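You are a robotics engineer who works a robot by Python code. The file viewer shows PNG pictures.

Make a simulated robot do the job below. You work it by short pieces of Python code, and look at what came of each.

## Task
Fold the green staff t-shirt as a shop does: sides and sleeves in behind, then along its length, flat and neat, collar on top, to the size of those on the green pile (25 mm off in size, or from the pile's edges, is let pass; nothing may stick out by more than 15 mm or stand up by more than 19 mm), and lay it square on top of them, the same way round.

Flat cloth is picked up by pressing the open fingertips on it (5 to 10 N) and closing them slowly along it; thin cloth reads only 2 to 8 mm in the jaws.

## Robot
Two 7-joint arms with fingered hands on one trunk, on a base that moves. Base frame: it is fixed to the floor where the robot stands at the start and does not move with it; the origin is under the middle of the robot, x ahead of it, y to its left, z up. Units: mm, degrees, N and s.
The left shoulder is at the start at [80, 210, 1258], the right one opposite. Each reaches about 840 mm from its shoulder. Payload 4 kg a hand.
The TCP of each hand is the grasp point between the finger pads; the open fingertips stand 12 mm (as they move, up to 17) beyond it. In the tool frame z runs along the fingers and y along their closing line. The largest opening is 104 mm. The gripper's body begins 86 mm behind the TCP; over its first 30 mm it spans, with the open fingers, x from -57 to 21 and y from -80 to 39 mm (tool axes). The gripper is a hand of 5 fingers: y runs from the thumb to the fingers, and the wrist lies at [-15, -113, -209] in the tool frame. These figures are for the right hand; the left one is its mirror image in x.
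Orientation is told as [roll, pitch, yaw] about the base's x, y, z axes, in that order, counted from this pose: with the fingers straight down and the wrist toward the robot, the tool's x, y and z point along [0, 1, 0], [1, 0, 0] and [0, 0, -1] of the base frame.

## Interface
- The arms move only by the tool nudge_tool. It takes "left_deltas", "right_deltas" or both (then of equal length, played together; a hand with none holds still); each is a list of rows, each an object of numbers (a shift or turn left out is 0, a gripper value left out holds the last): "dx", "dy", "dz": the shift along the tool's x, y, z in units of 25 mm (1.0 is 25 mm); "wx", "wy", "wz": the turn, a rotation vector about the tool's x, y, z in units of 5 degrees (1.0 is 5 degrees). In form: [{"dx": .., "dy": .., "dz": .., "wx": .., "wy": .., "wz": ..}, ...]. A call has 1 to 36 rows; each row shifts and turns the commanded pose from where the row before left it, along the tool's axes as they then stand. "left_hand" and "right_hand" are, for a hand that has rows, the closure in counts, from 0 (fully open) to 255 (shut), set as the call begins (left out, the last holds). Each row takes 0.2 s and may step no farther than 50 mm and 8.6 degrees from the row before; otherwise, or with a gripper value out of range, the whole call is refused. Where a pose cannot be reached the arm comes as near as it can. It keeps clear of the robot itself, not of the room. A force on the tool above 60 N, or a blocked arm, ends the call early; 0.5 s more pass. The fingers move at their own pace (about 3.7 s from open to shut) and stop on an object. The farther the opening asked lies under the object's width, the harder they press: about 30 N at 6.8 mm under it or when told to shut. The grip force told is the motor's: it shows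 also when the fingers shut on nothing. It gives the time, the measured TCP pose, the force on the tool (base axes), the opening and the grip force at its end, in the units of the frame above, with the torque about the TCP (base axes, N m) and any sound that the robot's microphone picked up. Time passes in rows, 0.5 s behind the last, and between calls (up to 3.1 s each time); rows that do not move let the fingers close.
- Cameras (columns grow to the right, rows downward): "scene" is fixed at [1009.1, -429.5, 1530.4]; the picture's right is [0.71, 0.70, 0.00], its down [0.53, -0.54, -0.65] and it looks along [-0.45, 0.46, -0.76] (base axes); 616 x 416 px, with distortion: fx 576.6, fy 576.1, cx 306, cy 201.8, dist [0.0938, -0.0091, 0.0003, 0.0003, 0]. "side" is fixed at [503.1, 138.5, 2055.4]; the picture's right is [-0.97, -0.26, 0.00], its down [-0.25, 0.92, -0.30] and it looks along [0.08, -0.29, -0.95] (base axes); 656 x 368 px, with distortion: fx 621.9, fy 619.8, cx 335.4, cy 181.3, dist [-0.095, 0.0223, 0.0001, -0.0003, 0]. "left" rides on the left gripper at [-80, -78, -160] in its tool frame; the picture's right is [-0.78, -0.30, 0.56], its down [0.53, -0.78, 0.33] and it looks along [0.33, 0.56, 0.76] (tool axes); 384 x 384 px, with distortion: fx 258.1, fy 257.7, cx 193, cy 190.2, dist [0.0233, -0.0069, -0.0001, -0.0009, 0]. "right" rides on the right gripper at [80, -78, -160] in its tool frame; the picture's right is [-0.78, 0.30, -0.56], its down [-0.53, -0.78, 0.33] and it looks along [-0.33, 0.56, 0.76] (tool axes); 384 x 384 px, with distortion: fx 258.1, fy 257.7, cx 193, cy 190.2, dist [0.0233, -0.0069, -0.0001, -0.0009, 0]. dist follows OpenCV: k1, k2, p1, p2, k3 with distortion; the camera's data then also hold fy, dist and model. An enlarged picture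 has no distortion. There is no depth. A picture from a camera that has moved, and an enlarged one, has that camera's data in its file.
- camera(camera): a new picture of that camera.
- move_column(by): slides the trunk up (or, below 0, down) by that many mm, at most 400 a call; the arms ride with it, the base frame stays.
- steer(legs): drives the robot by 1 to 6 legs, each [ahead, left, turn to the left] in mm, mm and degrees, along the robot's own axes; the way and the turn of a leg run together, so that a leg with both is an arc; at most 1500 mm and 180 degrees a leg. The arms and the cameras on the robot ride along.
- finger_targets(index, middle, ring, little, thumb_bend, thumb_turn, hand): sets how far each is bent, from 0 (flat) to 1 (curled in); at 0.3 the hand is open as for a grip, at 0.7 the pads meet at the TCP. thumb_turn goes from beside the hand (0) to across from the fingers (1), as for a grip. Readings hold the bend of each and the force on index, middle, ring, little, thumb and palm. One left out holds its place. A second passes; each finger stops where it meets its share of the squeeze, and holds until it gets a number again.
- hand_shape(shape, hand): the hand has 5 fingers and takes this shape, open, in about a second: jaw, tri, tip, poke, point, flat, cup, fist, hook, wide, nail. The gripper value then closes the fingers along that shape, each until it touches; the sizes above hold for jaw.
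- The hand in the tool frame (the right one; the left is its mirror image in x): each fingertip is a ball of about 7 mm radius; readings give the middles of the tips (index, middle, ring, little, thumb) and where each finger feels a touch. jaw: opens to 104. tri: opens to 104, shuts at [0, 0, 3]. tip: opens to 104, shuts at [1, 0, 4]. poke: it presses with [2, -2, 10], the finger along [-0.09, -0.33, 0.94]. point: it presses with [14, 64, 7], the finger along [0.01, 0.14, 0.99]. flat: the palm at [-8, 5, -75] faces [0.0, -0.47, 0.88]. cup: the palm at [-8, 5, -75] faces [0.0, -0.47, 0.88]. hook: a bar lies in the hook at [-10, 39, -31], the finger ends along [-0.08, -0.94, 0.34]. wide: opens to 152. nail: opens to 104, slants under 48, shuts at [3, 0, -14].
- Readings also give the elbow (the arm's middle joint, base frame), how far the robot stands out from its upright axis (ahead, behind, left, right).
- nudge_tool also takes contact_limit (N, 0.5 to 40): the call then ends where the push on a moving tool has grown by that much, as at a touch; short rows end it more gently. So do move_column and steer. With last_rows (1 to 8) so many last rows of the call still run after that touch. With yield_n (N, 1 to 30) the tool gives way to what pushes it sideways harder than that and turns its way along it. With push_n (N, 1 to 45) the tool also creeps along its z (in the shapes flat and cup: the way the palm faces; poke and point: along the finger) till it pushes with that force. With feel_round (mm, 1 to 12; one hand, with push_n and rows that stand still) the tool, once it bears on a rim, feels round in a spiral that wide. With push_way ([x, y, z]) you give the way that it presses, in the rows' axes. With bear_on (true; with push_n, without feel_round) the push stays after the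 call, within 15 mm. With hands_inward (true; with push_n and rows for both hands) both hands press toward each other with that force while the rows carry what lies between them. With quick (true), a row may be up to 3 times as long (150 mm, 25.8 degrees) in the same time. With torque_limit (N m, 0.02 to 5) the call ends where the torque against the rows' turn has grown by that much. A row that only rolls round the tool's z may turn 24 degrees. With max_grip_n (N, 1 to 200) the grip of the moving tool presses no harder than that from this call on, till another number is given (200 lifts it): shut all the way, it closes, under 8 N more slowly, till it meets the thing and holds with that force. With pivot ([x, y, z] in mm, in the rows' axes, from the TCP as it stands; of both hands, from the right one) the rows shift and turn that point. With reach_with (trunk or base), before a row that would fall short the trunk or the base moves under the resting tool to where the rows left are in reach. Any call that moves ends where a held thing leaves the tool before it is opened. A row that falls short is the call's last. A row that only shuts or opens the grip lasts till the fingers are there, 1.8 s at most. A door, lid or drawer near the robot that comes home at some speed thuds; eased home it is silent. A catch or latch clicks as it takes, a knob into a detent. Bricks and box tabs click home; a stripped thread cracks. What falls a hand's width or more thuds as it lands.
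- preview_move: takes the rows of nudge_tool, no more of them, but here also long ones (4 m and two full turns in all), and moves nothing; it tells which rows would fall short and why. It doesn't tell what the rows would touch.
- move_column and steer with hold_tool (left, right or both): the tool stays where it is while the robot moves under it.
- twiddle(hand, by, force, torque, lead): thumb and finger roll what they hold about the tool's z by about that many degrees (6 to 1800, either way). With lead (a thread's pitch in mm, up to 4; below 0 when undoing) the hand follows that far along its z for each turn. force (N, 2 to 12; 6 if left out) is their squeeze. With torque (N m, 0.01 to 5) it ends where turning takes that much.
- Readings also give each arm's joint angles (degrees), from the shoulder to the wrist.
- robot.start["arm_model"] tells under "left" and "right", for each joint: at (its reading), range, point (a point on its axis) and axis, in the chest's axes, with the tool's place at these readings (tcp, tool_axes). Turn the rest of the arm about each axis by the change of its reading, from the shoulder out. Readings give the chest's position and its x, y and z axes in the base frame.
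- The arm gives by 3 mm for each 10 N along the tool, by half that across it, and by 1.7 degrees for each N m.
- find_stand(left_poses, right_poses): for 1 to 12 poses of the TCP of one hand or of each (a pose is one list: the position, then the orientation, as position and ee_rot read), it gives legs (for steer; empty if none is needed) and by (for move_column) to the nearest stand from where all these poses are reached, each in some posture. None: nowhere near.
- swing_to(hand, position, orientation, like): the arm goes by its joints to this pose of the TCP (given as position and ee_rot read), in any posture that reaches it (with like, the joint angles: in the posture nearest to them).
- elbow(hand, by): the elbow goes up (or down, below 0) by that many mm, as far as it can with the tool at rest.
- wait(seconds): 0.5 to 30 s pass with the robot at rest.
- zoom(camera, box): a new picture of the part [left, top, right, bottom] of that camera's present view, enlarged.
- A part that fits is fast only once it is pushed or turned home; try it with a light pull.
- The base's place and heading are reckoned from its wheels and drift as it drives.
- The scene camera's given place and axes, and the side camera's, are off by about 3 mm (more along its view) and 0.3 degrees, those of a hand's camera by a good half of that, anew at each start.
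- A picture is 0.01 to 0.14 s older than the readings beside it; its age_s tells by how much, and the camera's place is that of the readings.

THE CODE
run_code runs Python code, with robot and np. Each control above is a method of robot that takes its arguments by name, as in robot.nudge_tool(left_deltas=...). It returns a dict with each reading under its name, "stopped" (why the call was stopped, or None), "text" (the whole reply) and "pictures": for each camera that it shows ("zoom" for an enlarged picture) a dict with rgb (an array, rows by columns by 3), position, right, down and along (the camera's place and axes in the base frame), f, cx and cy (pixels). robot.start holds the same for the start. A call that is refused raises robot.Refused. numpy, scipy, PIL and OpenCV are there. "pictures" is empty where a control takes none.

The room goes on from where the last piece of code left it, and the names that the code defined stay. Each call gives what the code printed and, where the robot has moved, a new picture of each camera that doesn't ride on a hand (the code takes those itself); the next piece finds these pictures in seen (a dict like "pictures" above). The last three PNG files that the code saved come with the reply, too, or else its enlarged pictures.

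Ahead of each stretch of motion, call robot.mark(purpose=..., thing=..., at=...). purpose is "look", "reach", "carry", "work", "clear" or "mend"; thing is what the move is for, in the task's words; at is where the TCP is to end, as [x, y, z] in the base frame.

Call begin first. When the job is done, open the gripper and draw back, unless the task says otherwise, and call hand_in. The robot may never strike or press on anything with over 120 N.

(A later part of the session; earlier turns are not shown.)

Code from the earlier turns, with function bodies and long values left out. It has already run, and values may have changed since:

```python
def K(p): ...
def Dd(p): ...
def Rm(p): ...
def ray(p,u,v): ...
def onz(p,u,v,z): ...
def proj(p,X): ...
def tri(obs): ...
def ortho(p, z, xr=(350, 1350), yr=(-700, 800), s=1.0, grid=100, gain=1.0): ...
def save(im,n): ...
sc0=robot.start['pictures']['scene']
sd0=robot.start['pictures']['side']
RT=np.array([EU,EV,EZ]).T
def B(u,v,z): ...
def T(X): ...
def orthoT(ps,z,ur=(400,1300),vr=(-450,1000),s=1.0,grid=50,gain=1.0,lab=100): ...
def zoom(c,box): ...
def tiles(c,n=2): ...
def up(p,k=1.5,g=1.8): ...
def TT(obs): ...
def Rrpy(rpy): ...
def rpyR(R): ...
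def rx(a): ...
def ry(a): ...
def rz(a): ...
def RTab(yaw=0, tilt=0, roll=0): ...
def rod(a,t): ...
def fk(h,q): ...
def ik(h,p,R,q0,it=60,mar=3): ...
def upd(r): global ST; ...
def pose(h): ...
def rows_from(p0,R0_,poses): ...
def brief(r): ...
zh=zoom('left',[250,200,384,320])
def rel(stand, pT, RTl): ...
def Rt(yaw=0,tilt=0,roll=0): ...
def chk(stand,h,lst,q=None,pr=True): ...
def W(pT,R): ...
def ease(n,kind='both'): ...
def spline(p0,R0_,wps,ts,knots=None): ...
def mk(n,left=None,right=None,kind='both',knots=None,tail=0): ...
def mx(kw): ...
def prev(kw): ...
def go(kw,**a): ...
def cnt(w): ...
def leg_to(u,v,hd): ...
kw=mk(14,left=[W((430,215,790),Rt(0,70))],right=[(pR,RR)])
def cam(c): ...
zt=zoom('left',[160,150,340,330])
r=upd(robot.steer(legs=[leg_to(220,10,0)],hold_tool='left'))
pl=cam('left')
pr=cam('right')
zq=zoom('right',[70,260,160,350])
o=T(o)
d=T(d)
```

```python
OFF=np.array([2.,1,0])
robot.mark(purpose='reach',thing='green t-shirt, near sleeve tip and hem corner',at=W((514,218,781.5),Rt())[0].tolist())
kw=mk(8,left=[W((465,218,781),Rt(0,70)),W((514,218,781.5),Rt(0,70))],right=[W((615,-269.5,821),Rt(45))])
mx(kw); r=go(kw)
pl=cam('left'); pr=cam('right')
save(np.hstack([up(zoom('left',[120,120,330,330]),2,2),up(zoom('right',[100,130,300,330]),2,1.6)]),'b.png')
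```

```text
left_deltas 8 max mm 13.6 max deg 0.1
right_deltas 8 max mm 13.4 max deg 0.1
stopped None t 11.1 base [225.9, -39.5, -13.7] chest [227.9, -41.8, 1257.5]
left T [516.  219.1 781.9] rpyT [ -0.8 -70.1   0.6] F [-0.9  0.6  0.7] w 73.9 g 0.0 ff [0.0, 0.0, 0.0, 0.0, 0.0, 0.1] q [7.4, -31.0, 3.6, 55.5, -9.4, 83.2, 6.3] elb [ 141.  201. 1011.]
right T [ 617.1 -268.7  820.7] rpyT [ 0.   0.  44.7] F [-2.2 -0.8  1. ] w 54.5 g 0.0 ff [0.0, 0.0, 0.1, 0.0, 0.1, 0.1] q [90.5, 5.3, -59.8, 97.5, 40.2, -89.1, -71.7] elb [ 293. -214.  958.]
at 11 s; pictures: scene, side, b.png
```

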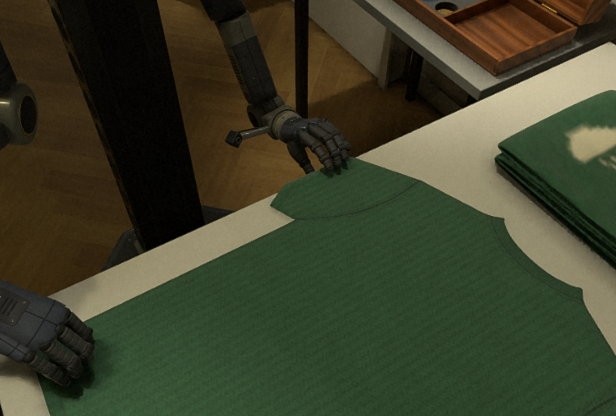

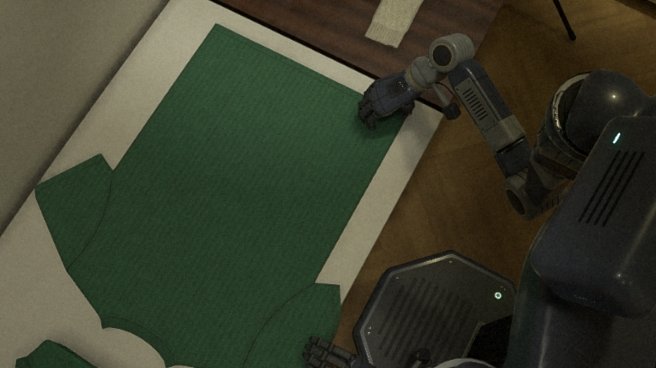

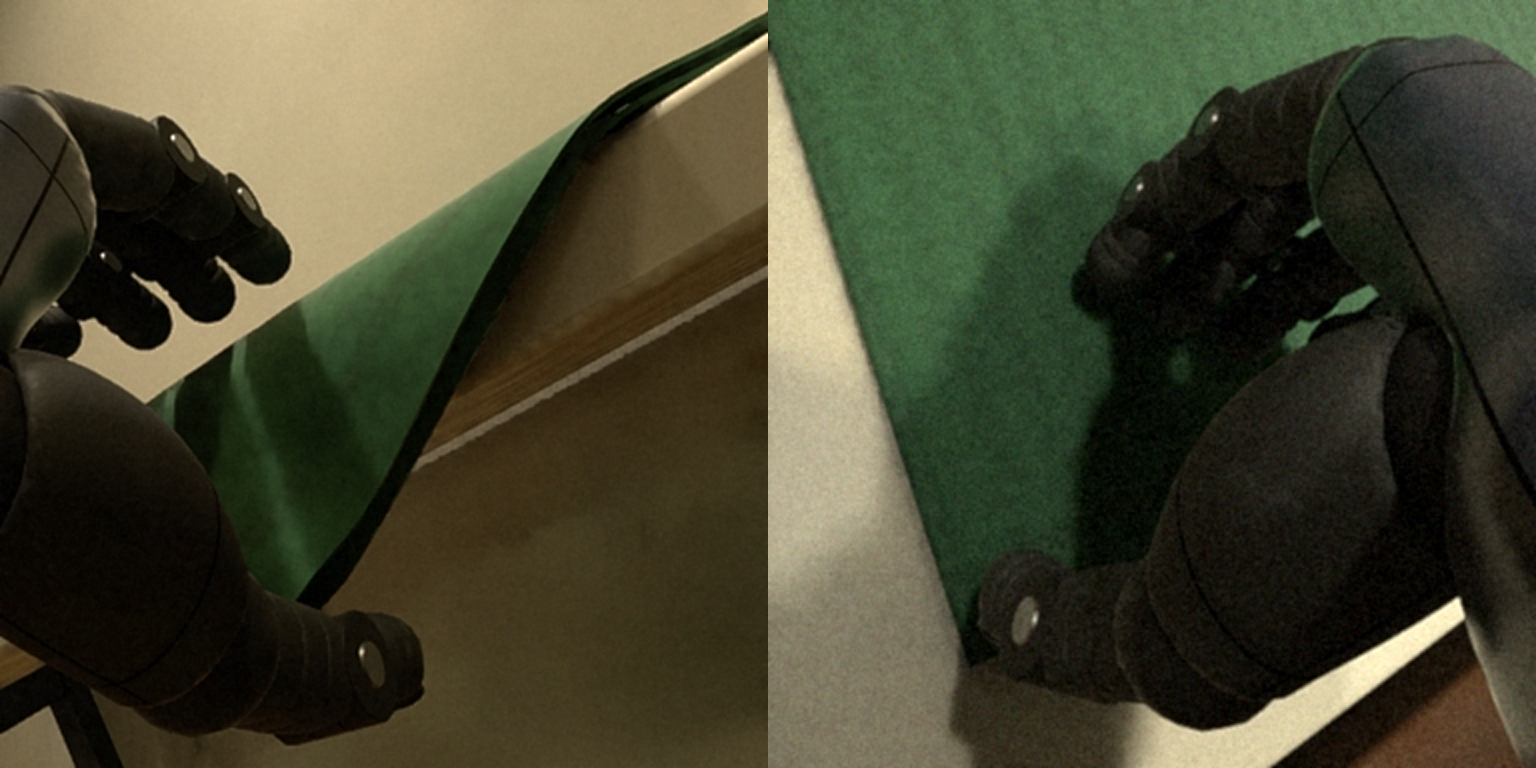

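```python
robot.mark(purpose='reach',thing='green t-shirt, near sleeve tip',at=W((483,218,796),Rt())[0].tolist())
kw=mk(13,left=[W((496,218,790),Rt(0,70)),W((483,218,796),Rt(0,70))],kind='lin',knots=np.array([0,0.5,1]),tail=3)
r=go(kw,left_hand=255)
print(r['left_fingertips'])
save(up(zoom('left',[120,120,330,330]),2,2),'b.png')
save(up(zoom('scene',[230,80,420,230]),1.5,2),'a.png')
```

```text
stopped None t 14.5 base [226.0, -39.5, -13.7] chest [227.7, -41.6, 1257.5]
left T [484.6 219.1 795.5] rpyT [  0.7 -69.9  -0.4] F [-0.   1.8  2.4] w 0.0 g 30.1 ff [0.0, 0.1, 0.0, 0.0, 0.0, 0.1] q [7.3, -36.7, 4.1, 59.7, -9.3, 84.6, 6.1] elb [ 117.  197. 1029.]
right T [ 616.9 -268.6  821. ] rpyT [ 0.   0.  44.7] F [-2.1 -0.7  0.9] w 54.5 g 0.1 ff [0.0, 0.0, 0.0, 0.1, 0.1, 0.0] q [90.5, 5.3, -59.9, 97.5, 40.2, -89.1, -71.7] elb [ 293. -214.  958.]
[[-6.0, 4.2, 4.3], [9.8, -0.4, 5.0], [27.1, -0.8, 0.6], [42.4, 1.0, -11.9], [-0.4, -9.1, 4.1]]
at 15 s; pictures: scene, side, b.png, a.png
```

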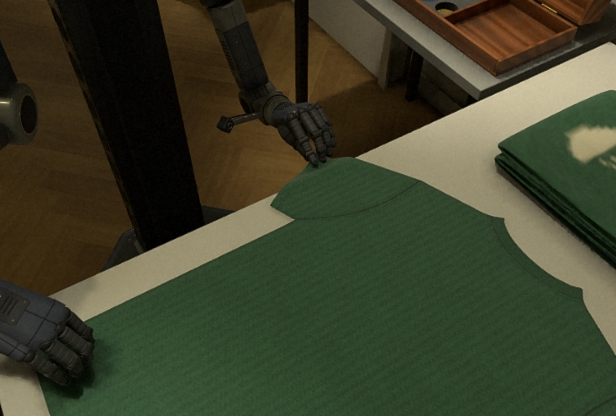

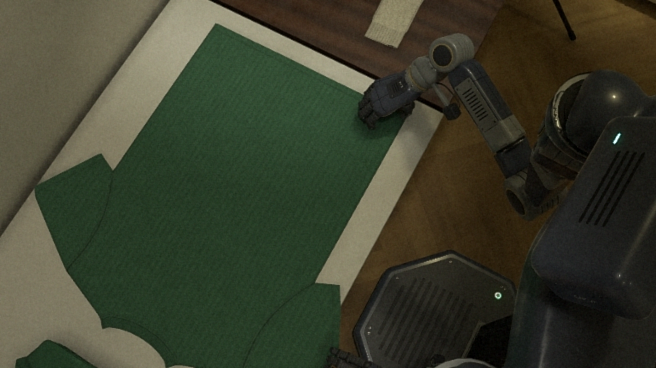

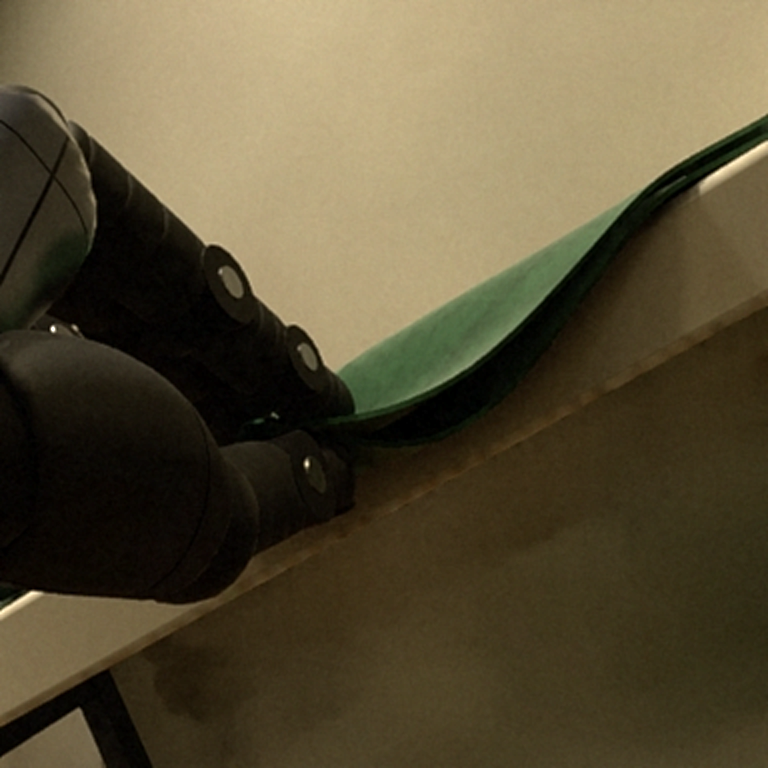

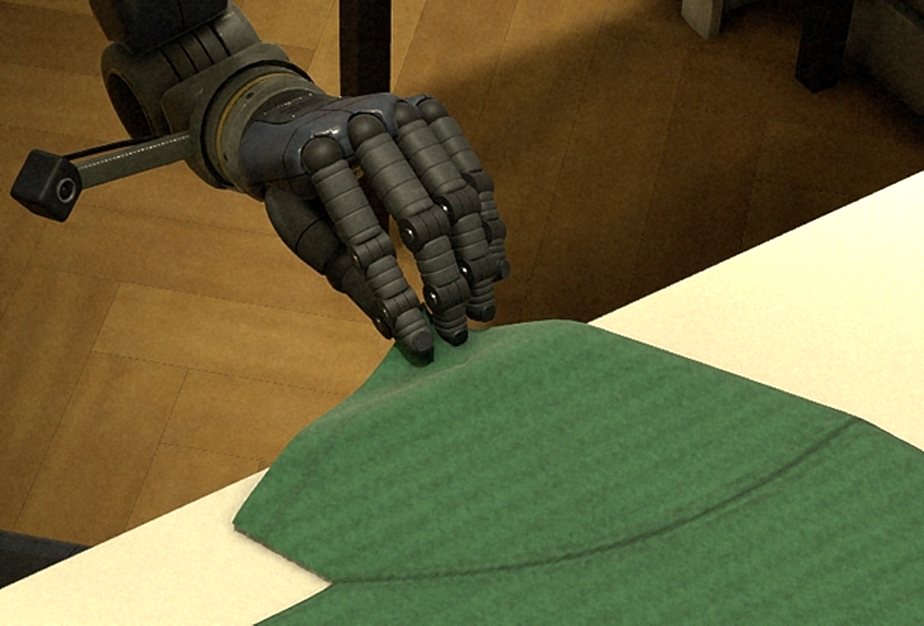

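```python
robot.mark(purpose='reach',thing='green t-shirt, near hem corner',at=W((634,-250,811),Rt())[0].tolist())
r=go(dict(right_deltas=[{'dz':0.12},{}]+[{} for _ in range(5)]),push_n=7)
print(r['text'][:600]); print(r['right_fingertips'])
save(up(zoom('right',[100,130,300,330]),2,1.6),'b.png')
```

```text
stopped None t 16.2 base [225.9, -39.5, -13.7] chest [227.2, -41.0, 1257.5]
left T [484.3 219.3 795.5] rpyT [  0.6 -70.   -0.3] F [-0.   1.7  2.2] w 0.0 g 29.9 ff [0.0, 0.0, 0.0, 0.1, 0.0, 0.0] q [7.4, -36.6, 4.1, 59.6, -9.3, 84.7, 6.1] elb [ 117.  197. 1029.]
right T [ 617.2 -267.8  813.1] rpyT [-0.2 -0.2 44.6] F [-2.2 -0.1  8.1] w 55.5 g 0.1 ff [0.0, 0.0, 0.1, 0.1, 0.1, 0.0] q [90.7, 4.4, -59.5, 96.3, 39.6, -88.0, -73.3] elb [ 292. -209.  958.]
clock: 16.2
left_position: [522.3, 99.3, 795.5]
left_ee_rot: [0.6, -70.0, -13.9]
left_wrist_force: [0.4, 1.7, 2.2]
left_mean force: [0.35, 1.78, 2.26]
left_moment: [0.28, 0.22, -0.4]
left_width: 0.0
left_grip_force: 29.9
left_shape: jaw
left_bend: [0.67, 0.71, 0.72, 0.72, 0.7, 1.0]
left_finger forces: [0.0, 0.0, 0.0, 0.1, 0.0, 0.0]
left_fingertips: [[-7.1, 4.5, 4.8], [11.2, 0.3, 3.6], [27.1, -0.8, 0.6], [42.4, 1.0, -11.9], [-1.5, -7.5, 3.9]]
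left_joint angles: [7.4, -36.6, 4.1, 59.6, -9.3, 84.7, 6.1]
left_elbow: [160.0, 164.0, 1029.0]
right_position: [536.9, -405.4, 813.1]
right_ee_rot: [-0.2,
[[6.1, 34.9, 3.9], [-11.4, 34.6, 4.2], [-27.0, 35.2, 0.3], [-43.6, 36.4, -11.8], [0.5, -36.0, 2.9]]
at 16 s; pictures: scene, side, b.png
```

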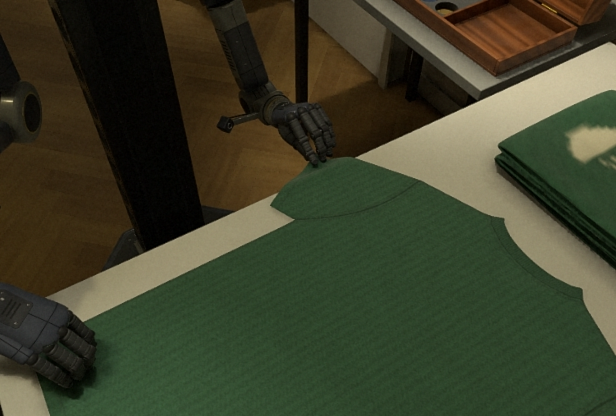

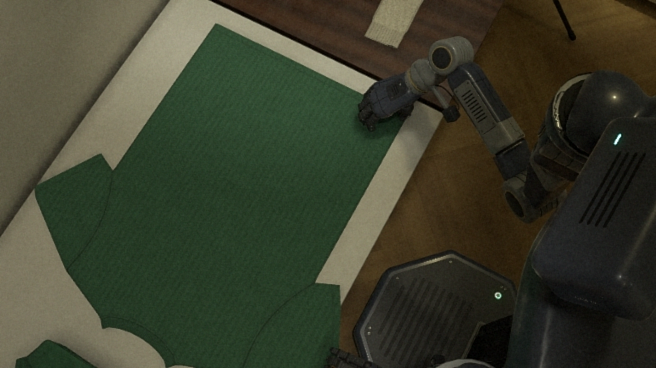

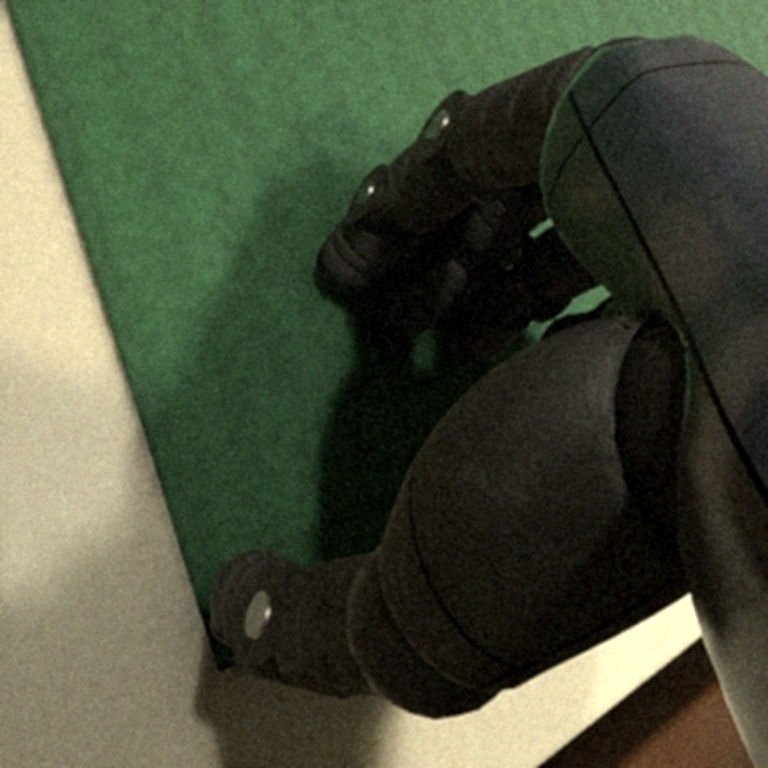

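```python
r=go(dict(right_deltas=[{'dy':2.7/25} for _ in range(10)]+[{} for _ in range(4)]),right_hand=255,push_n=7)
print(r['right_fingertips'])
save(up(zoom('right',[60,100,300,340]),2,1.6),'b.png')
save(up(zoom('scene',[0,290,180,416]),1.5,2),'a.png')
```

```text
stopped None t 19.6 base [226.0, -39.5, -13.7] chest [227.5, -41.3, 1257.5]
left T [484.4 219.3 795.6] rpyT [  0.6 -69.9  -0.3] F [-0.   1.7  2.1] w 0.0 g 30.0 ff [0.1, 0.0, 0.0, 0.1, 0.0, 0.0] q [7.4, -36.7, 4.1, 59.6, -9.2, 84.6, 6.1] elb [ 117.  197. 1029.]
right T [ 636.9 -249.4  813.3] rpyT [-0.2 -0.1 44.6] F [-1.3  0.2  6.3] w 0.0 g 29.4 ff [0.0, 0.0, 0.0, 0.0, 0.1, 0.0] q [85.5, 7.0, -61.4, 95.2, 40.4, -83.7, -67.4] elb [ 295. -225.  959.]
[[6.1, 2.3, 3.3], [-8.0, 3.3, 4.5], [-27.9, 0.4, 1.7], [-42.8, 2.5, -11.6], [1.2, -11.6, 2.8]]
at 20 s; pictures: scene, side, b.png, a.png
```

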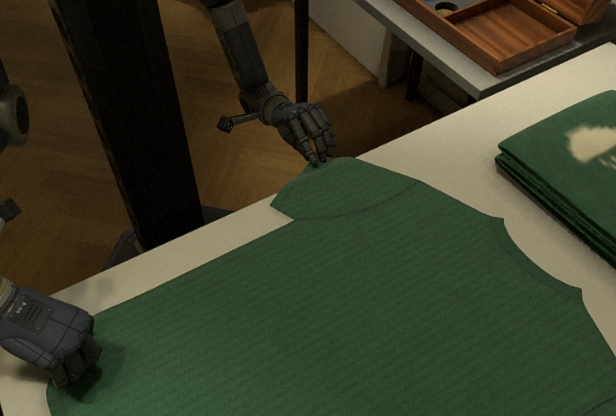

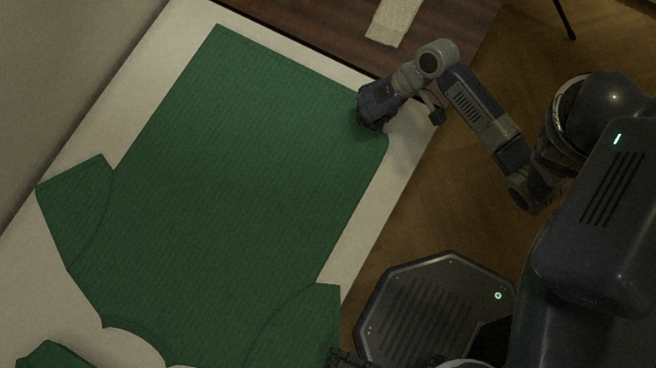

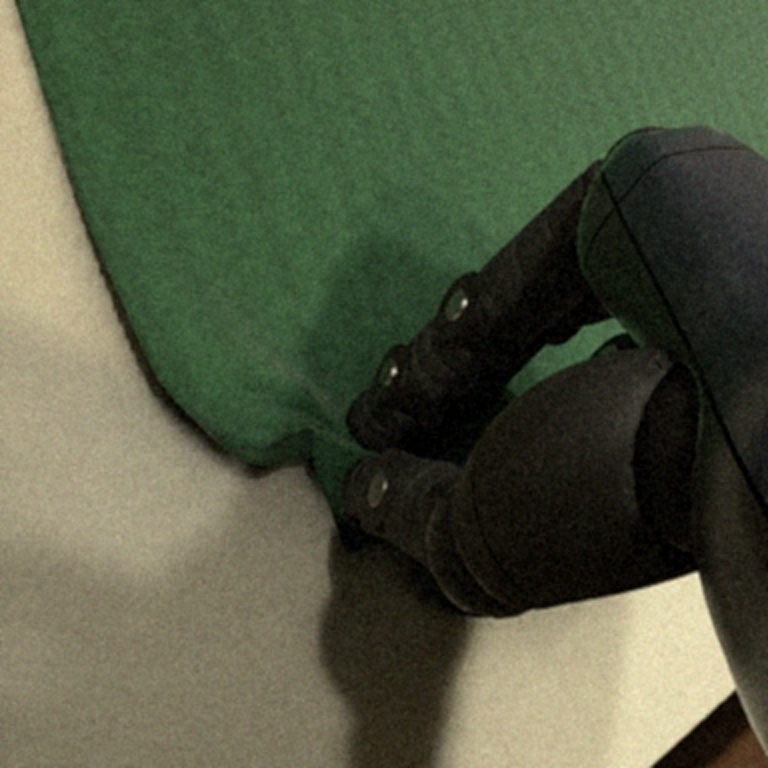

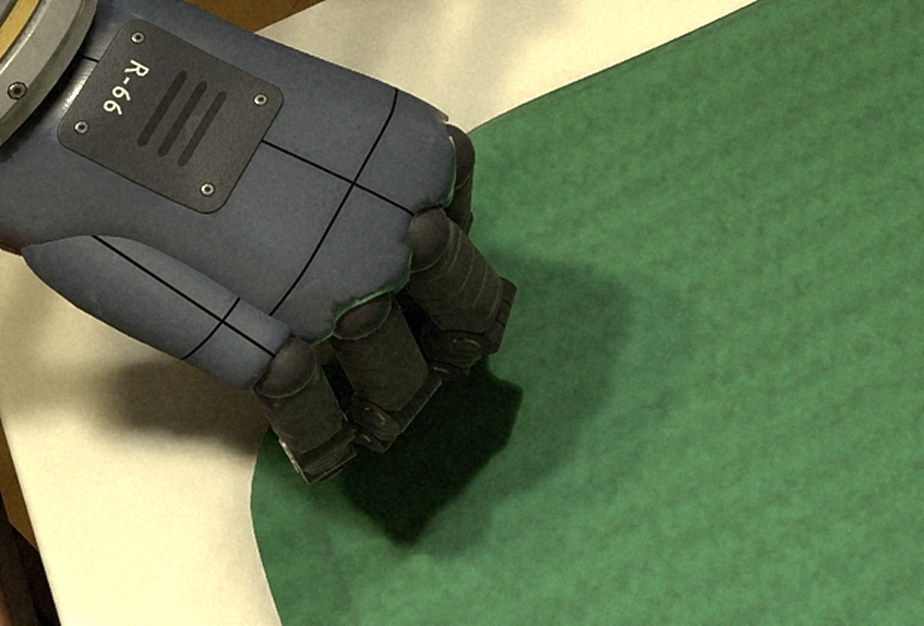

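```python
def cur(h):
    p,R=pose(h); return T(p)-OFF, RT.T@R
def arcL(t):
    th=np.pi*t; return (691-(208-13*t)*np.cos(th),218,796+34*t+172*np.sin(th)),Rt(0,np.interp(t,[0,.5,1],[70,12,-15]))
def arcR(t):
    th=np.pi*t; return (691-(56-9*t)*np.cos(th),-250,813+15*t+40*np.sin(th)),Rt(45-85*t,-20*t)
def arcs(fl,fr,ts):
    kw={}
    for h,f in (('left',fl),('right',fr)):
        if f is None: continue
        p,R=pose(h); kw[h+'_deltas']=rows_from(p,R,[W(*f(t)) for t in ts])
    return kw
kw=arcs(arcL,arcR,0.5*ease(16)); prev(kw)
robot.mark(purpose='work',thing='green t-shirt, near side and sleeve',at=W(*arcL(1))[0].tolist())
r=go(kw)
save(np.hstack([up(cam('left'),2,1.6),up(cam('right'),2,1.4)]),'b.png')
save(up(cam('scene'),2,1.8),'a.png')
```

```text
left_deltas 16 max mm 26.7 max deg 4.9
right_deltas 16 max mm 7.0 max deg 3.7
every row is in reach
left fingertips at the last pose, as now bent (base frame): [[729.0, 41.0, 981.0], [729.0, 60.0, 981.0], [732.0, 75.0, 985.0], [734.0, 90.0, 997.0], [718.0, 50.0, 979.0]]
right fingertips at the last pose, as now bent (base frame): [[617.0, -399.0, 853.0], [615.0, -413.0, 852.0], [609.0, -432.0, 856.0], [611.0, -448.0, 868.0], [603.0, -402.0, 856.0]]
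stopped None t 23.3 base [225.9, -39.5, -13.7] chest [229.3, -42.0, 1257.9]
left T [694.2 218.9 984.4] rpyT [  0.3 -12.   -0. ] F [-0.7 -0.6  1.2] w 0.0 g 29.4 ff [0.0, 0.1, 0.0, 0.1, 0.0, 0.1] q [-23.0, 6.5, 26.9, 124.3, 0.6, -81.0, -4.8] elb [322. 209. 958.]
right T [ 692.9 -248.6  857.2] rpyT [ 0.3 10.1  3. ] F [-1.2 -0.2  0. ] w 0.0 g 29.9 ff [0.0, 0.1, 0.0, 0.0, 0.0, 0.0] q [62.6, 20.1, -61.1, 98.9, 18.7, -81.0, -0.1] elb [ 338. -288.  973.]
at 24 s; pictures: scene, side, b.png, a.png
```

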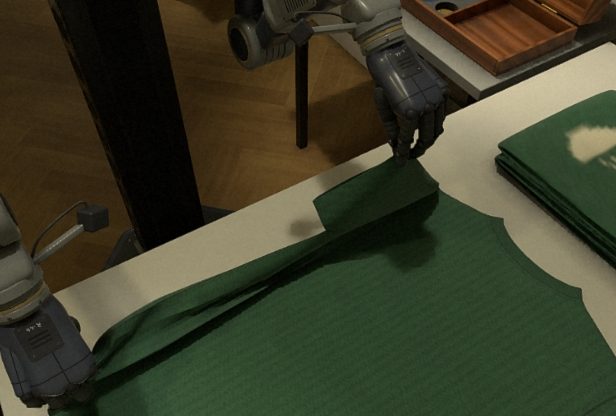

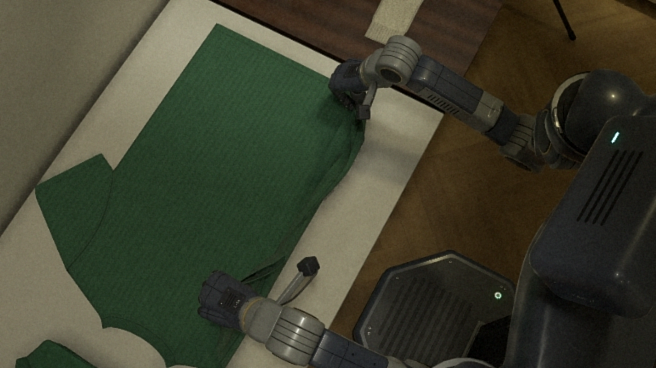

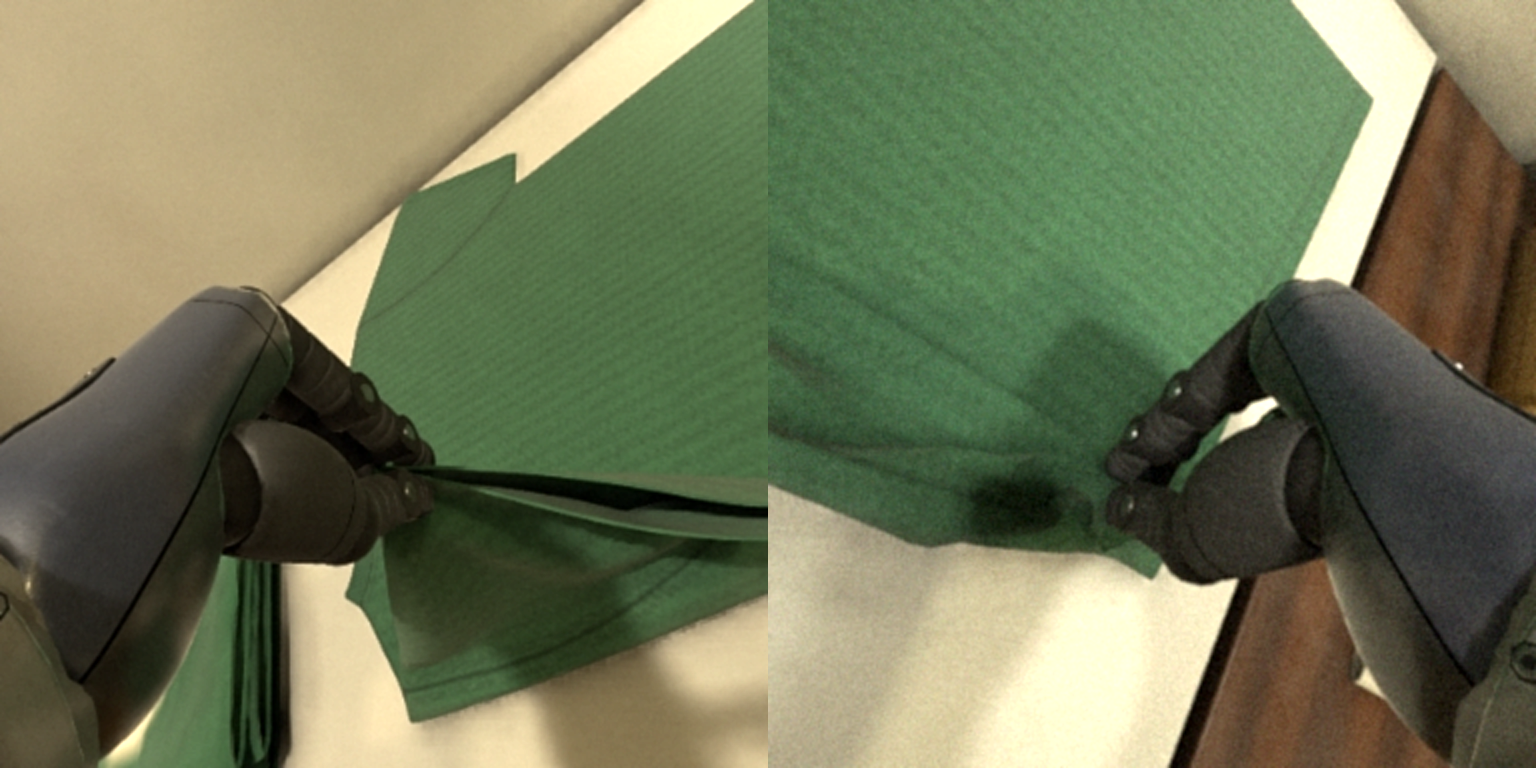

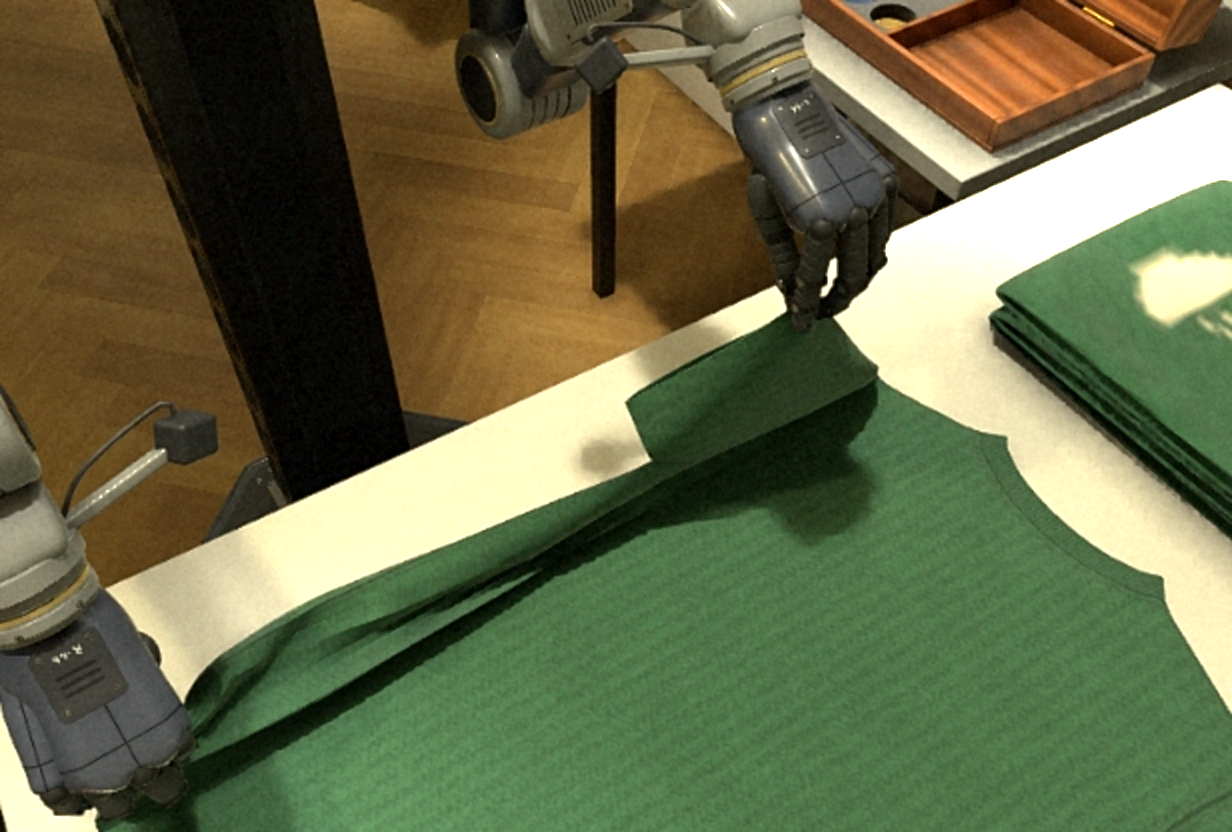

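```python
kw=arcs(arcL,arcR,0.5+0.5*ease(16)); prev(kw)
r=go(kw)
def views(ur=(560,1240),vr=(-380,480),z=806,n=2):
    sd=tiles('side',n); sc=tiles('scene',n)
    save(orthoT(sd,z,ur=ur,vr=vr,s=1.5,gain=1.9),'a.png'); save(orthoT(sc,z,ur=ur,vr=vr,s=1.5,gain=1.8),'b.png')
    save(np.hstack([up(cam('left'),2,1.6),up(cam('right'),2,1.4)]),'c.png')
    return sd,sc
_=views()
```

```text
left_deltas 16 max mm 24.0 max deg 2.3
right_deltas 16 max mm 5.7 max deg 3.7
every row is in reach
left fingertips at the last pose, as now bent (base frame): [[915.0, -5.0, 825.0], [915.0, 14.0, 827.0], [920.0, 29.0, 831.0], [927.0, 43.0, 842.0], [906.0, 4.0, 829.0]]
right fingertips at the last pose, as now bent (base frame): [[666.0, -414.0, 823.0], [656.0, -423.0, 822.0], [638.0, -433.0, 828.0], [629.0, -447.0, 838.0], [653.0, -407.0, 829.0]]
stopped None t 31.7 base [226.0, -39.5, -13.7] chest [230.7, -42.4, 1257.6]
left T [887.2 217.  830.9] rpyT [-0.1 14.9 -0. ] F [ 1.6 -0.6  1.3] w 0.0 g 30.0 ff [0.0, 0.0, 0.0, 0.0, 0.1, 0.0] q [-7.1, 51.4, 23.7, 38.8, -15.2, -65.8, -8.1] elb [ 531.  188. 1056.]
right T [ 739.9 -249.3  827.5] rpyT [ -0.3  20.1 -40.1] F [-2.7 -0.6  0.6] w 0.0 g 30.0 ff [0.1, 0.0, 0.0, 0.1, 0.1, 0.0] q [38.3, 31.5, -49.2, 78.9, 10.4, -89.0, 49.5] elb [ 415. -299.  995.]
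at 32 s; pictures: scene, side, a.png, b.png, c.png
```

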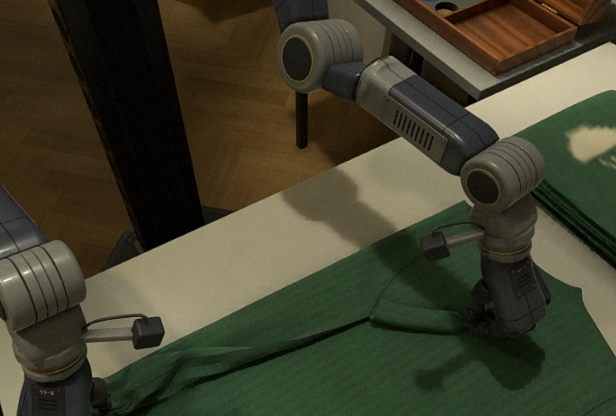

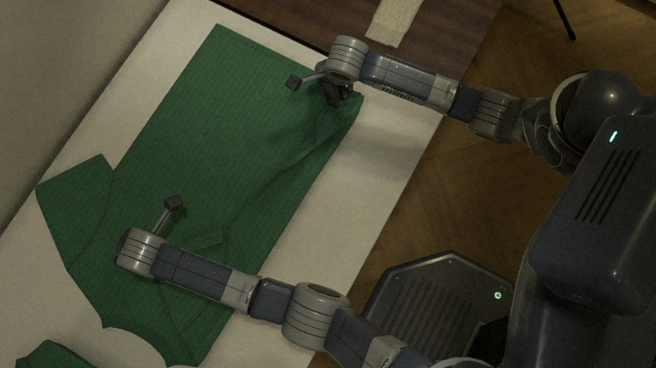

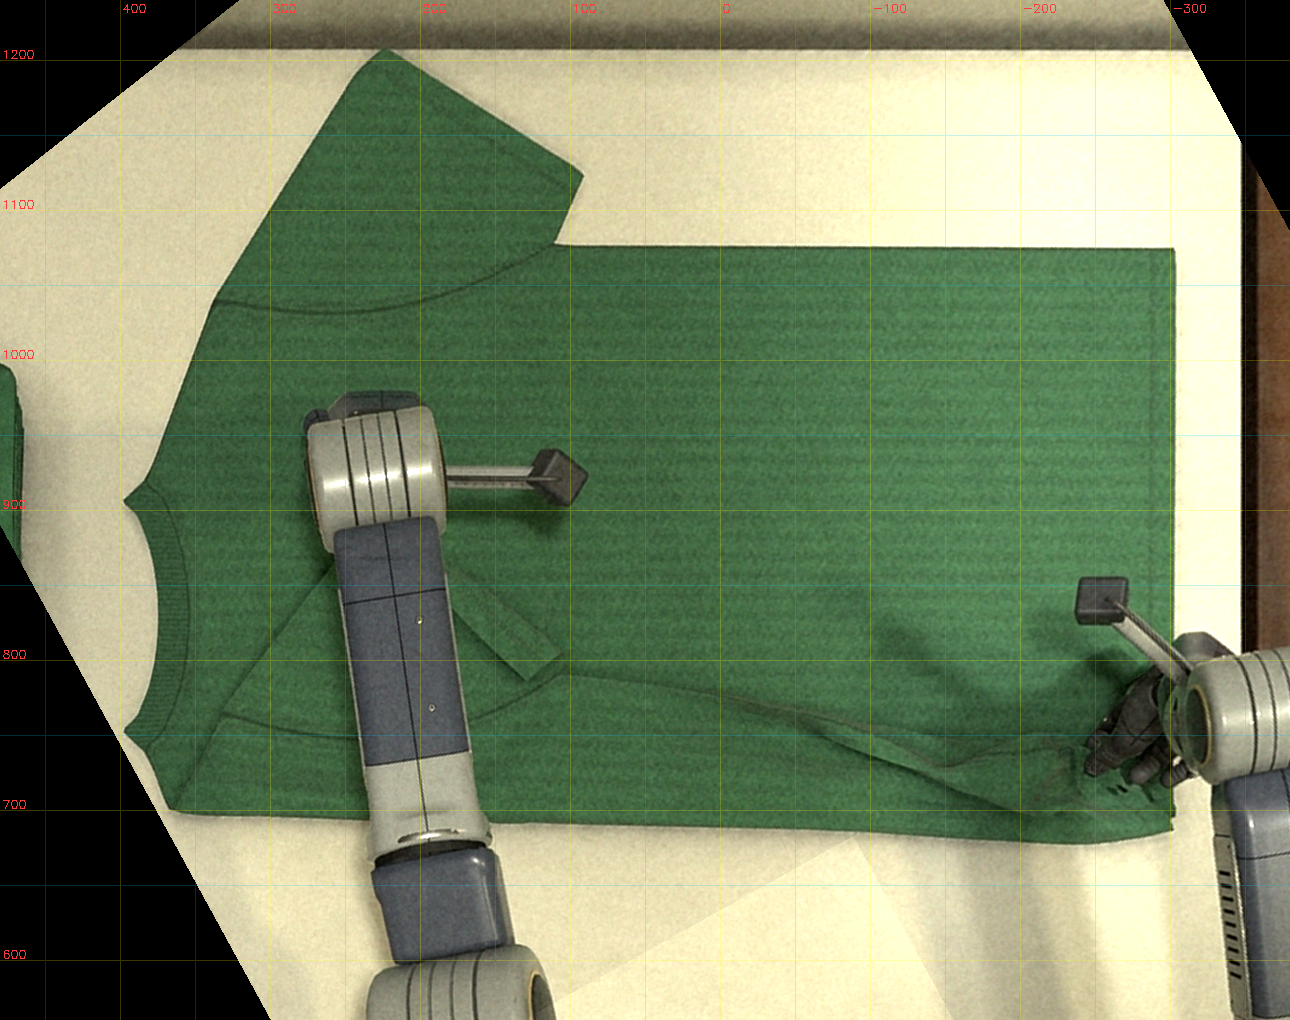

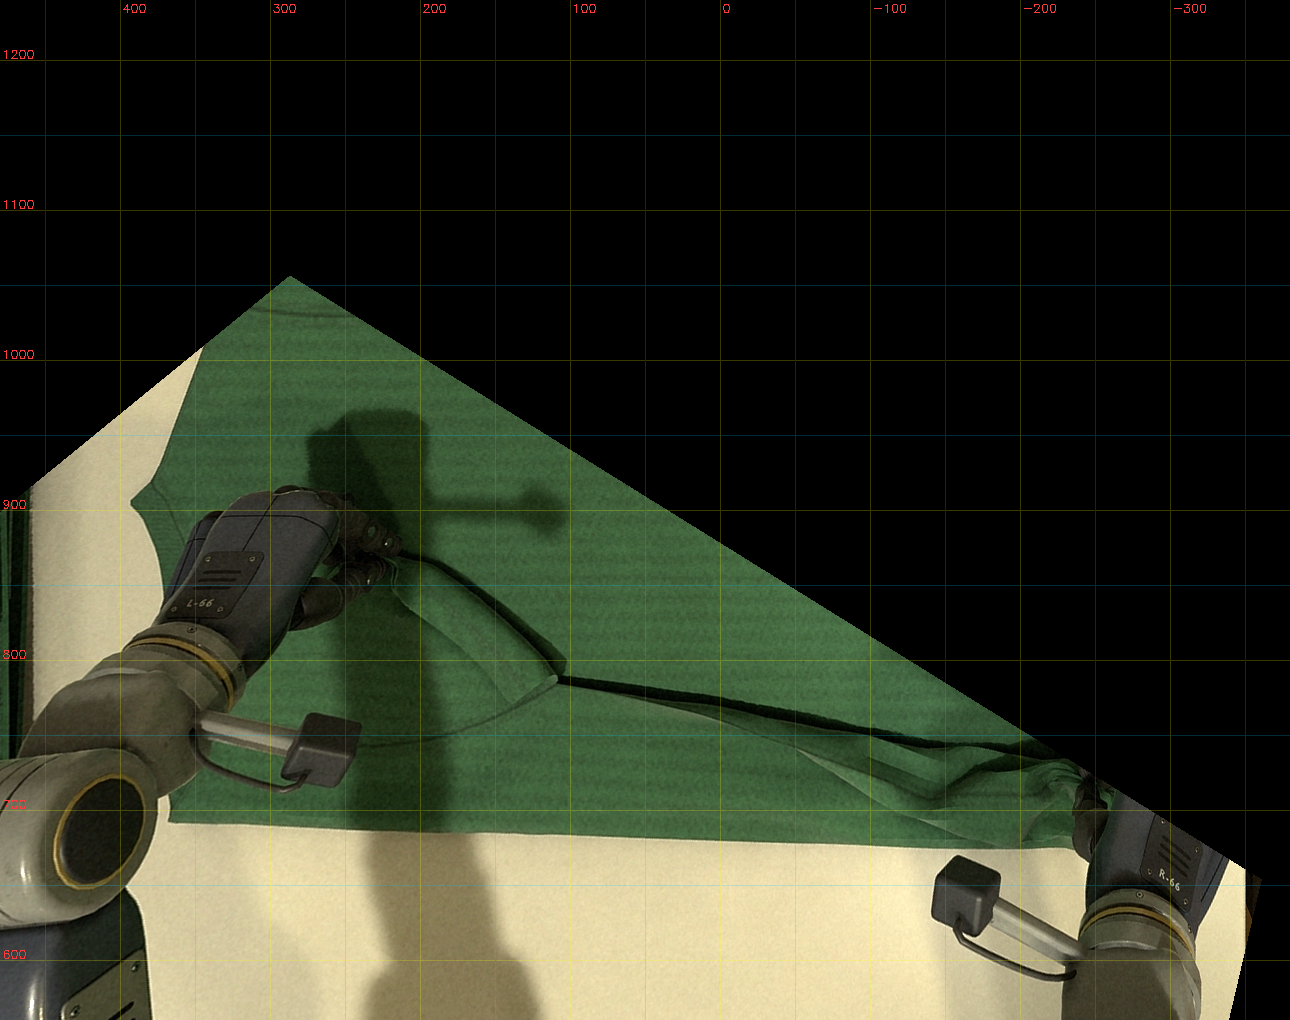

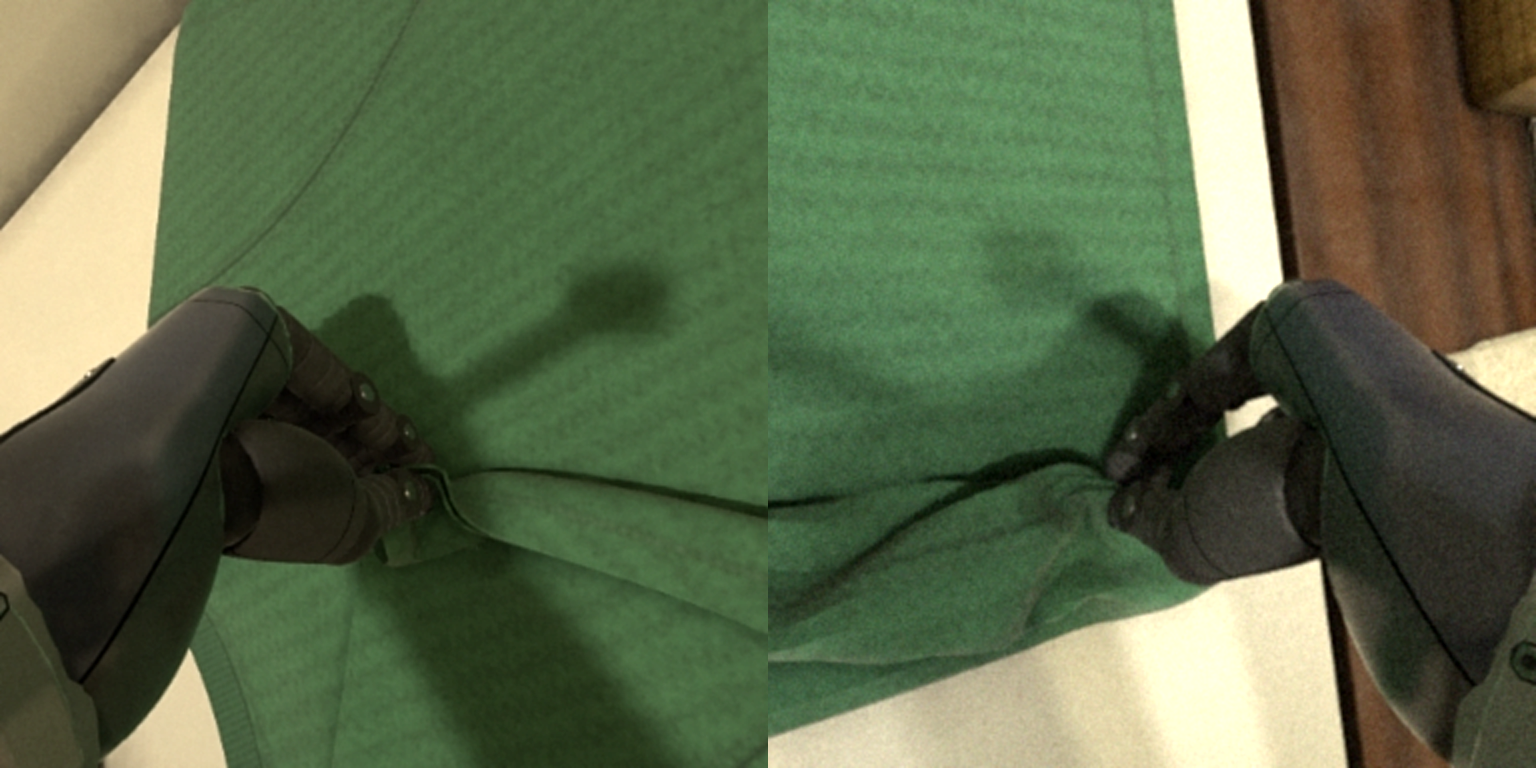

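```python
robot.mark(purpose='work',thing='green t-shirt, near side',at=W((760,-254,826),Rt())[0].tolist())
r=go(mk(5,right=[W((760,-254,826),Rt(-40,-20))]))
sd,sc=views(ur=(620,1000))
```

```text
stopped None t 33.4 base [225.9, -39.5, -13.7] chest [230.8, -42.4, 1257.3]
left T [887.2 216.6 831.1] rpyT [-0.4 15.1 -0.1] F [ 0.9 -0.4  0.8] w 0.0 g 29.8 ff [0.1, 0.0, 0.1, 0.0, 0.0, 0.1] q [-7.0, 51.6, 23.8, 38.6, -15.0, -66.0, -8.2] elb [ 532.  188. 1057.]
right T [ 762.7 -253.5  826.1] rpyT [  0.3  19.7 -39.8] F [-1.5 -1.4 -0.8] w 0.0 g 29.9 ff [0.0, 0.1, 0.0, 0.0, 0.1, 0.1] q [36.2, 35.5, -49.0, 73.5, 13.0, -86.2, 50.2] elb [ 433. -306. 1005.]
at 34 s; pictures: scene, side, a.png, b.png, c.png
```

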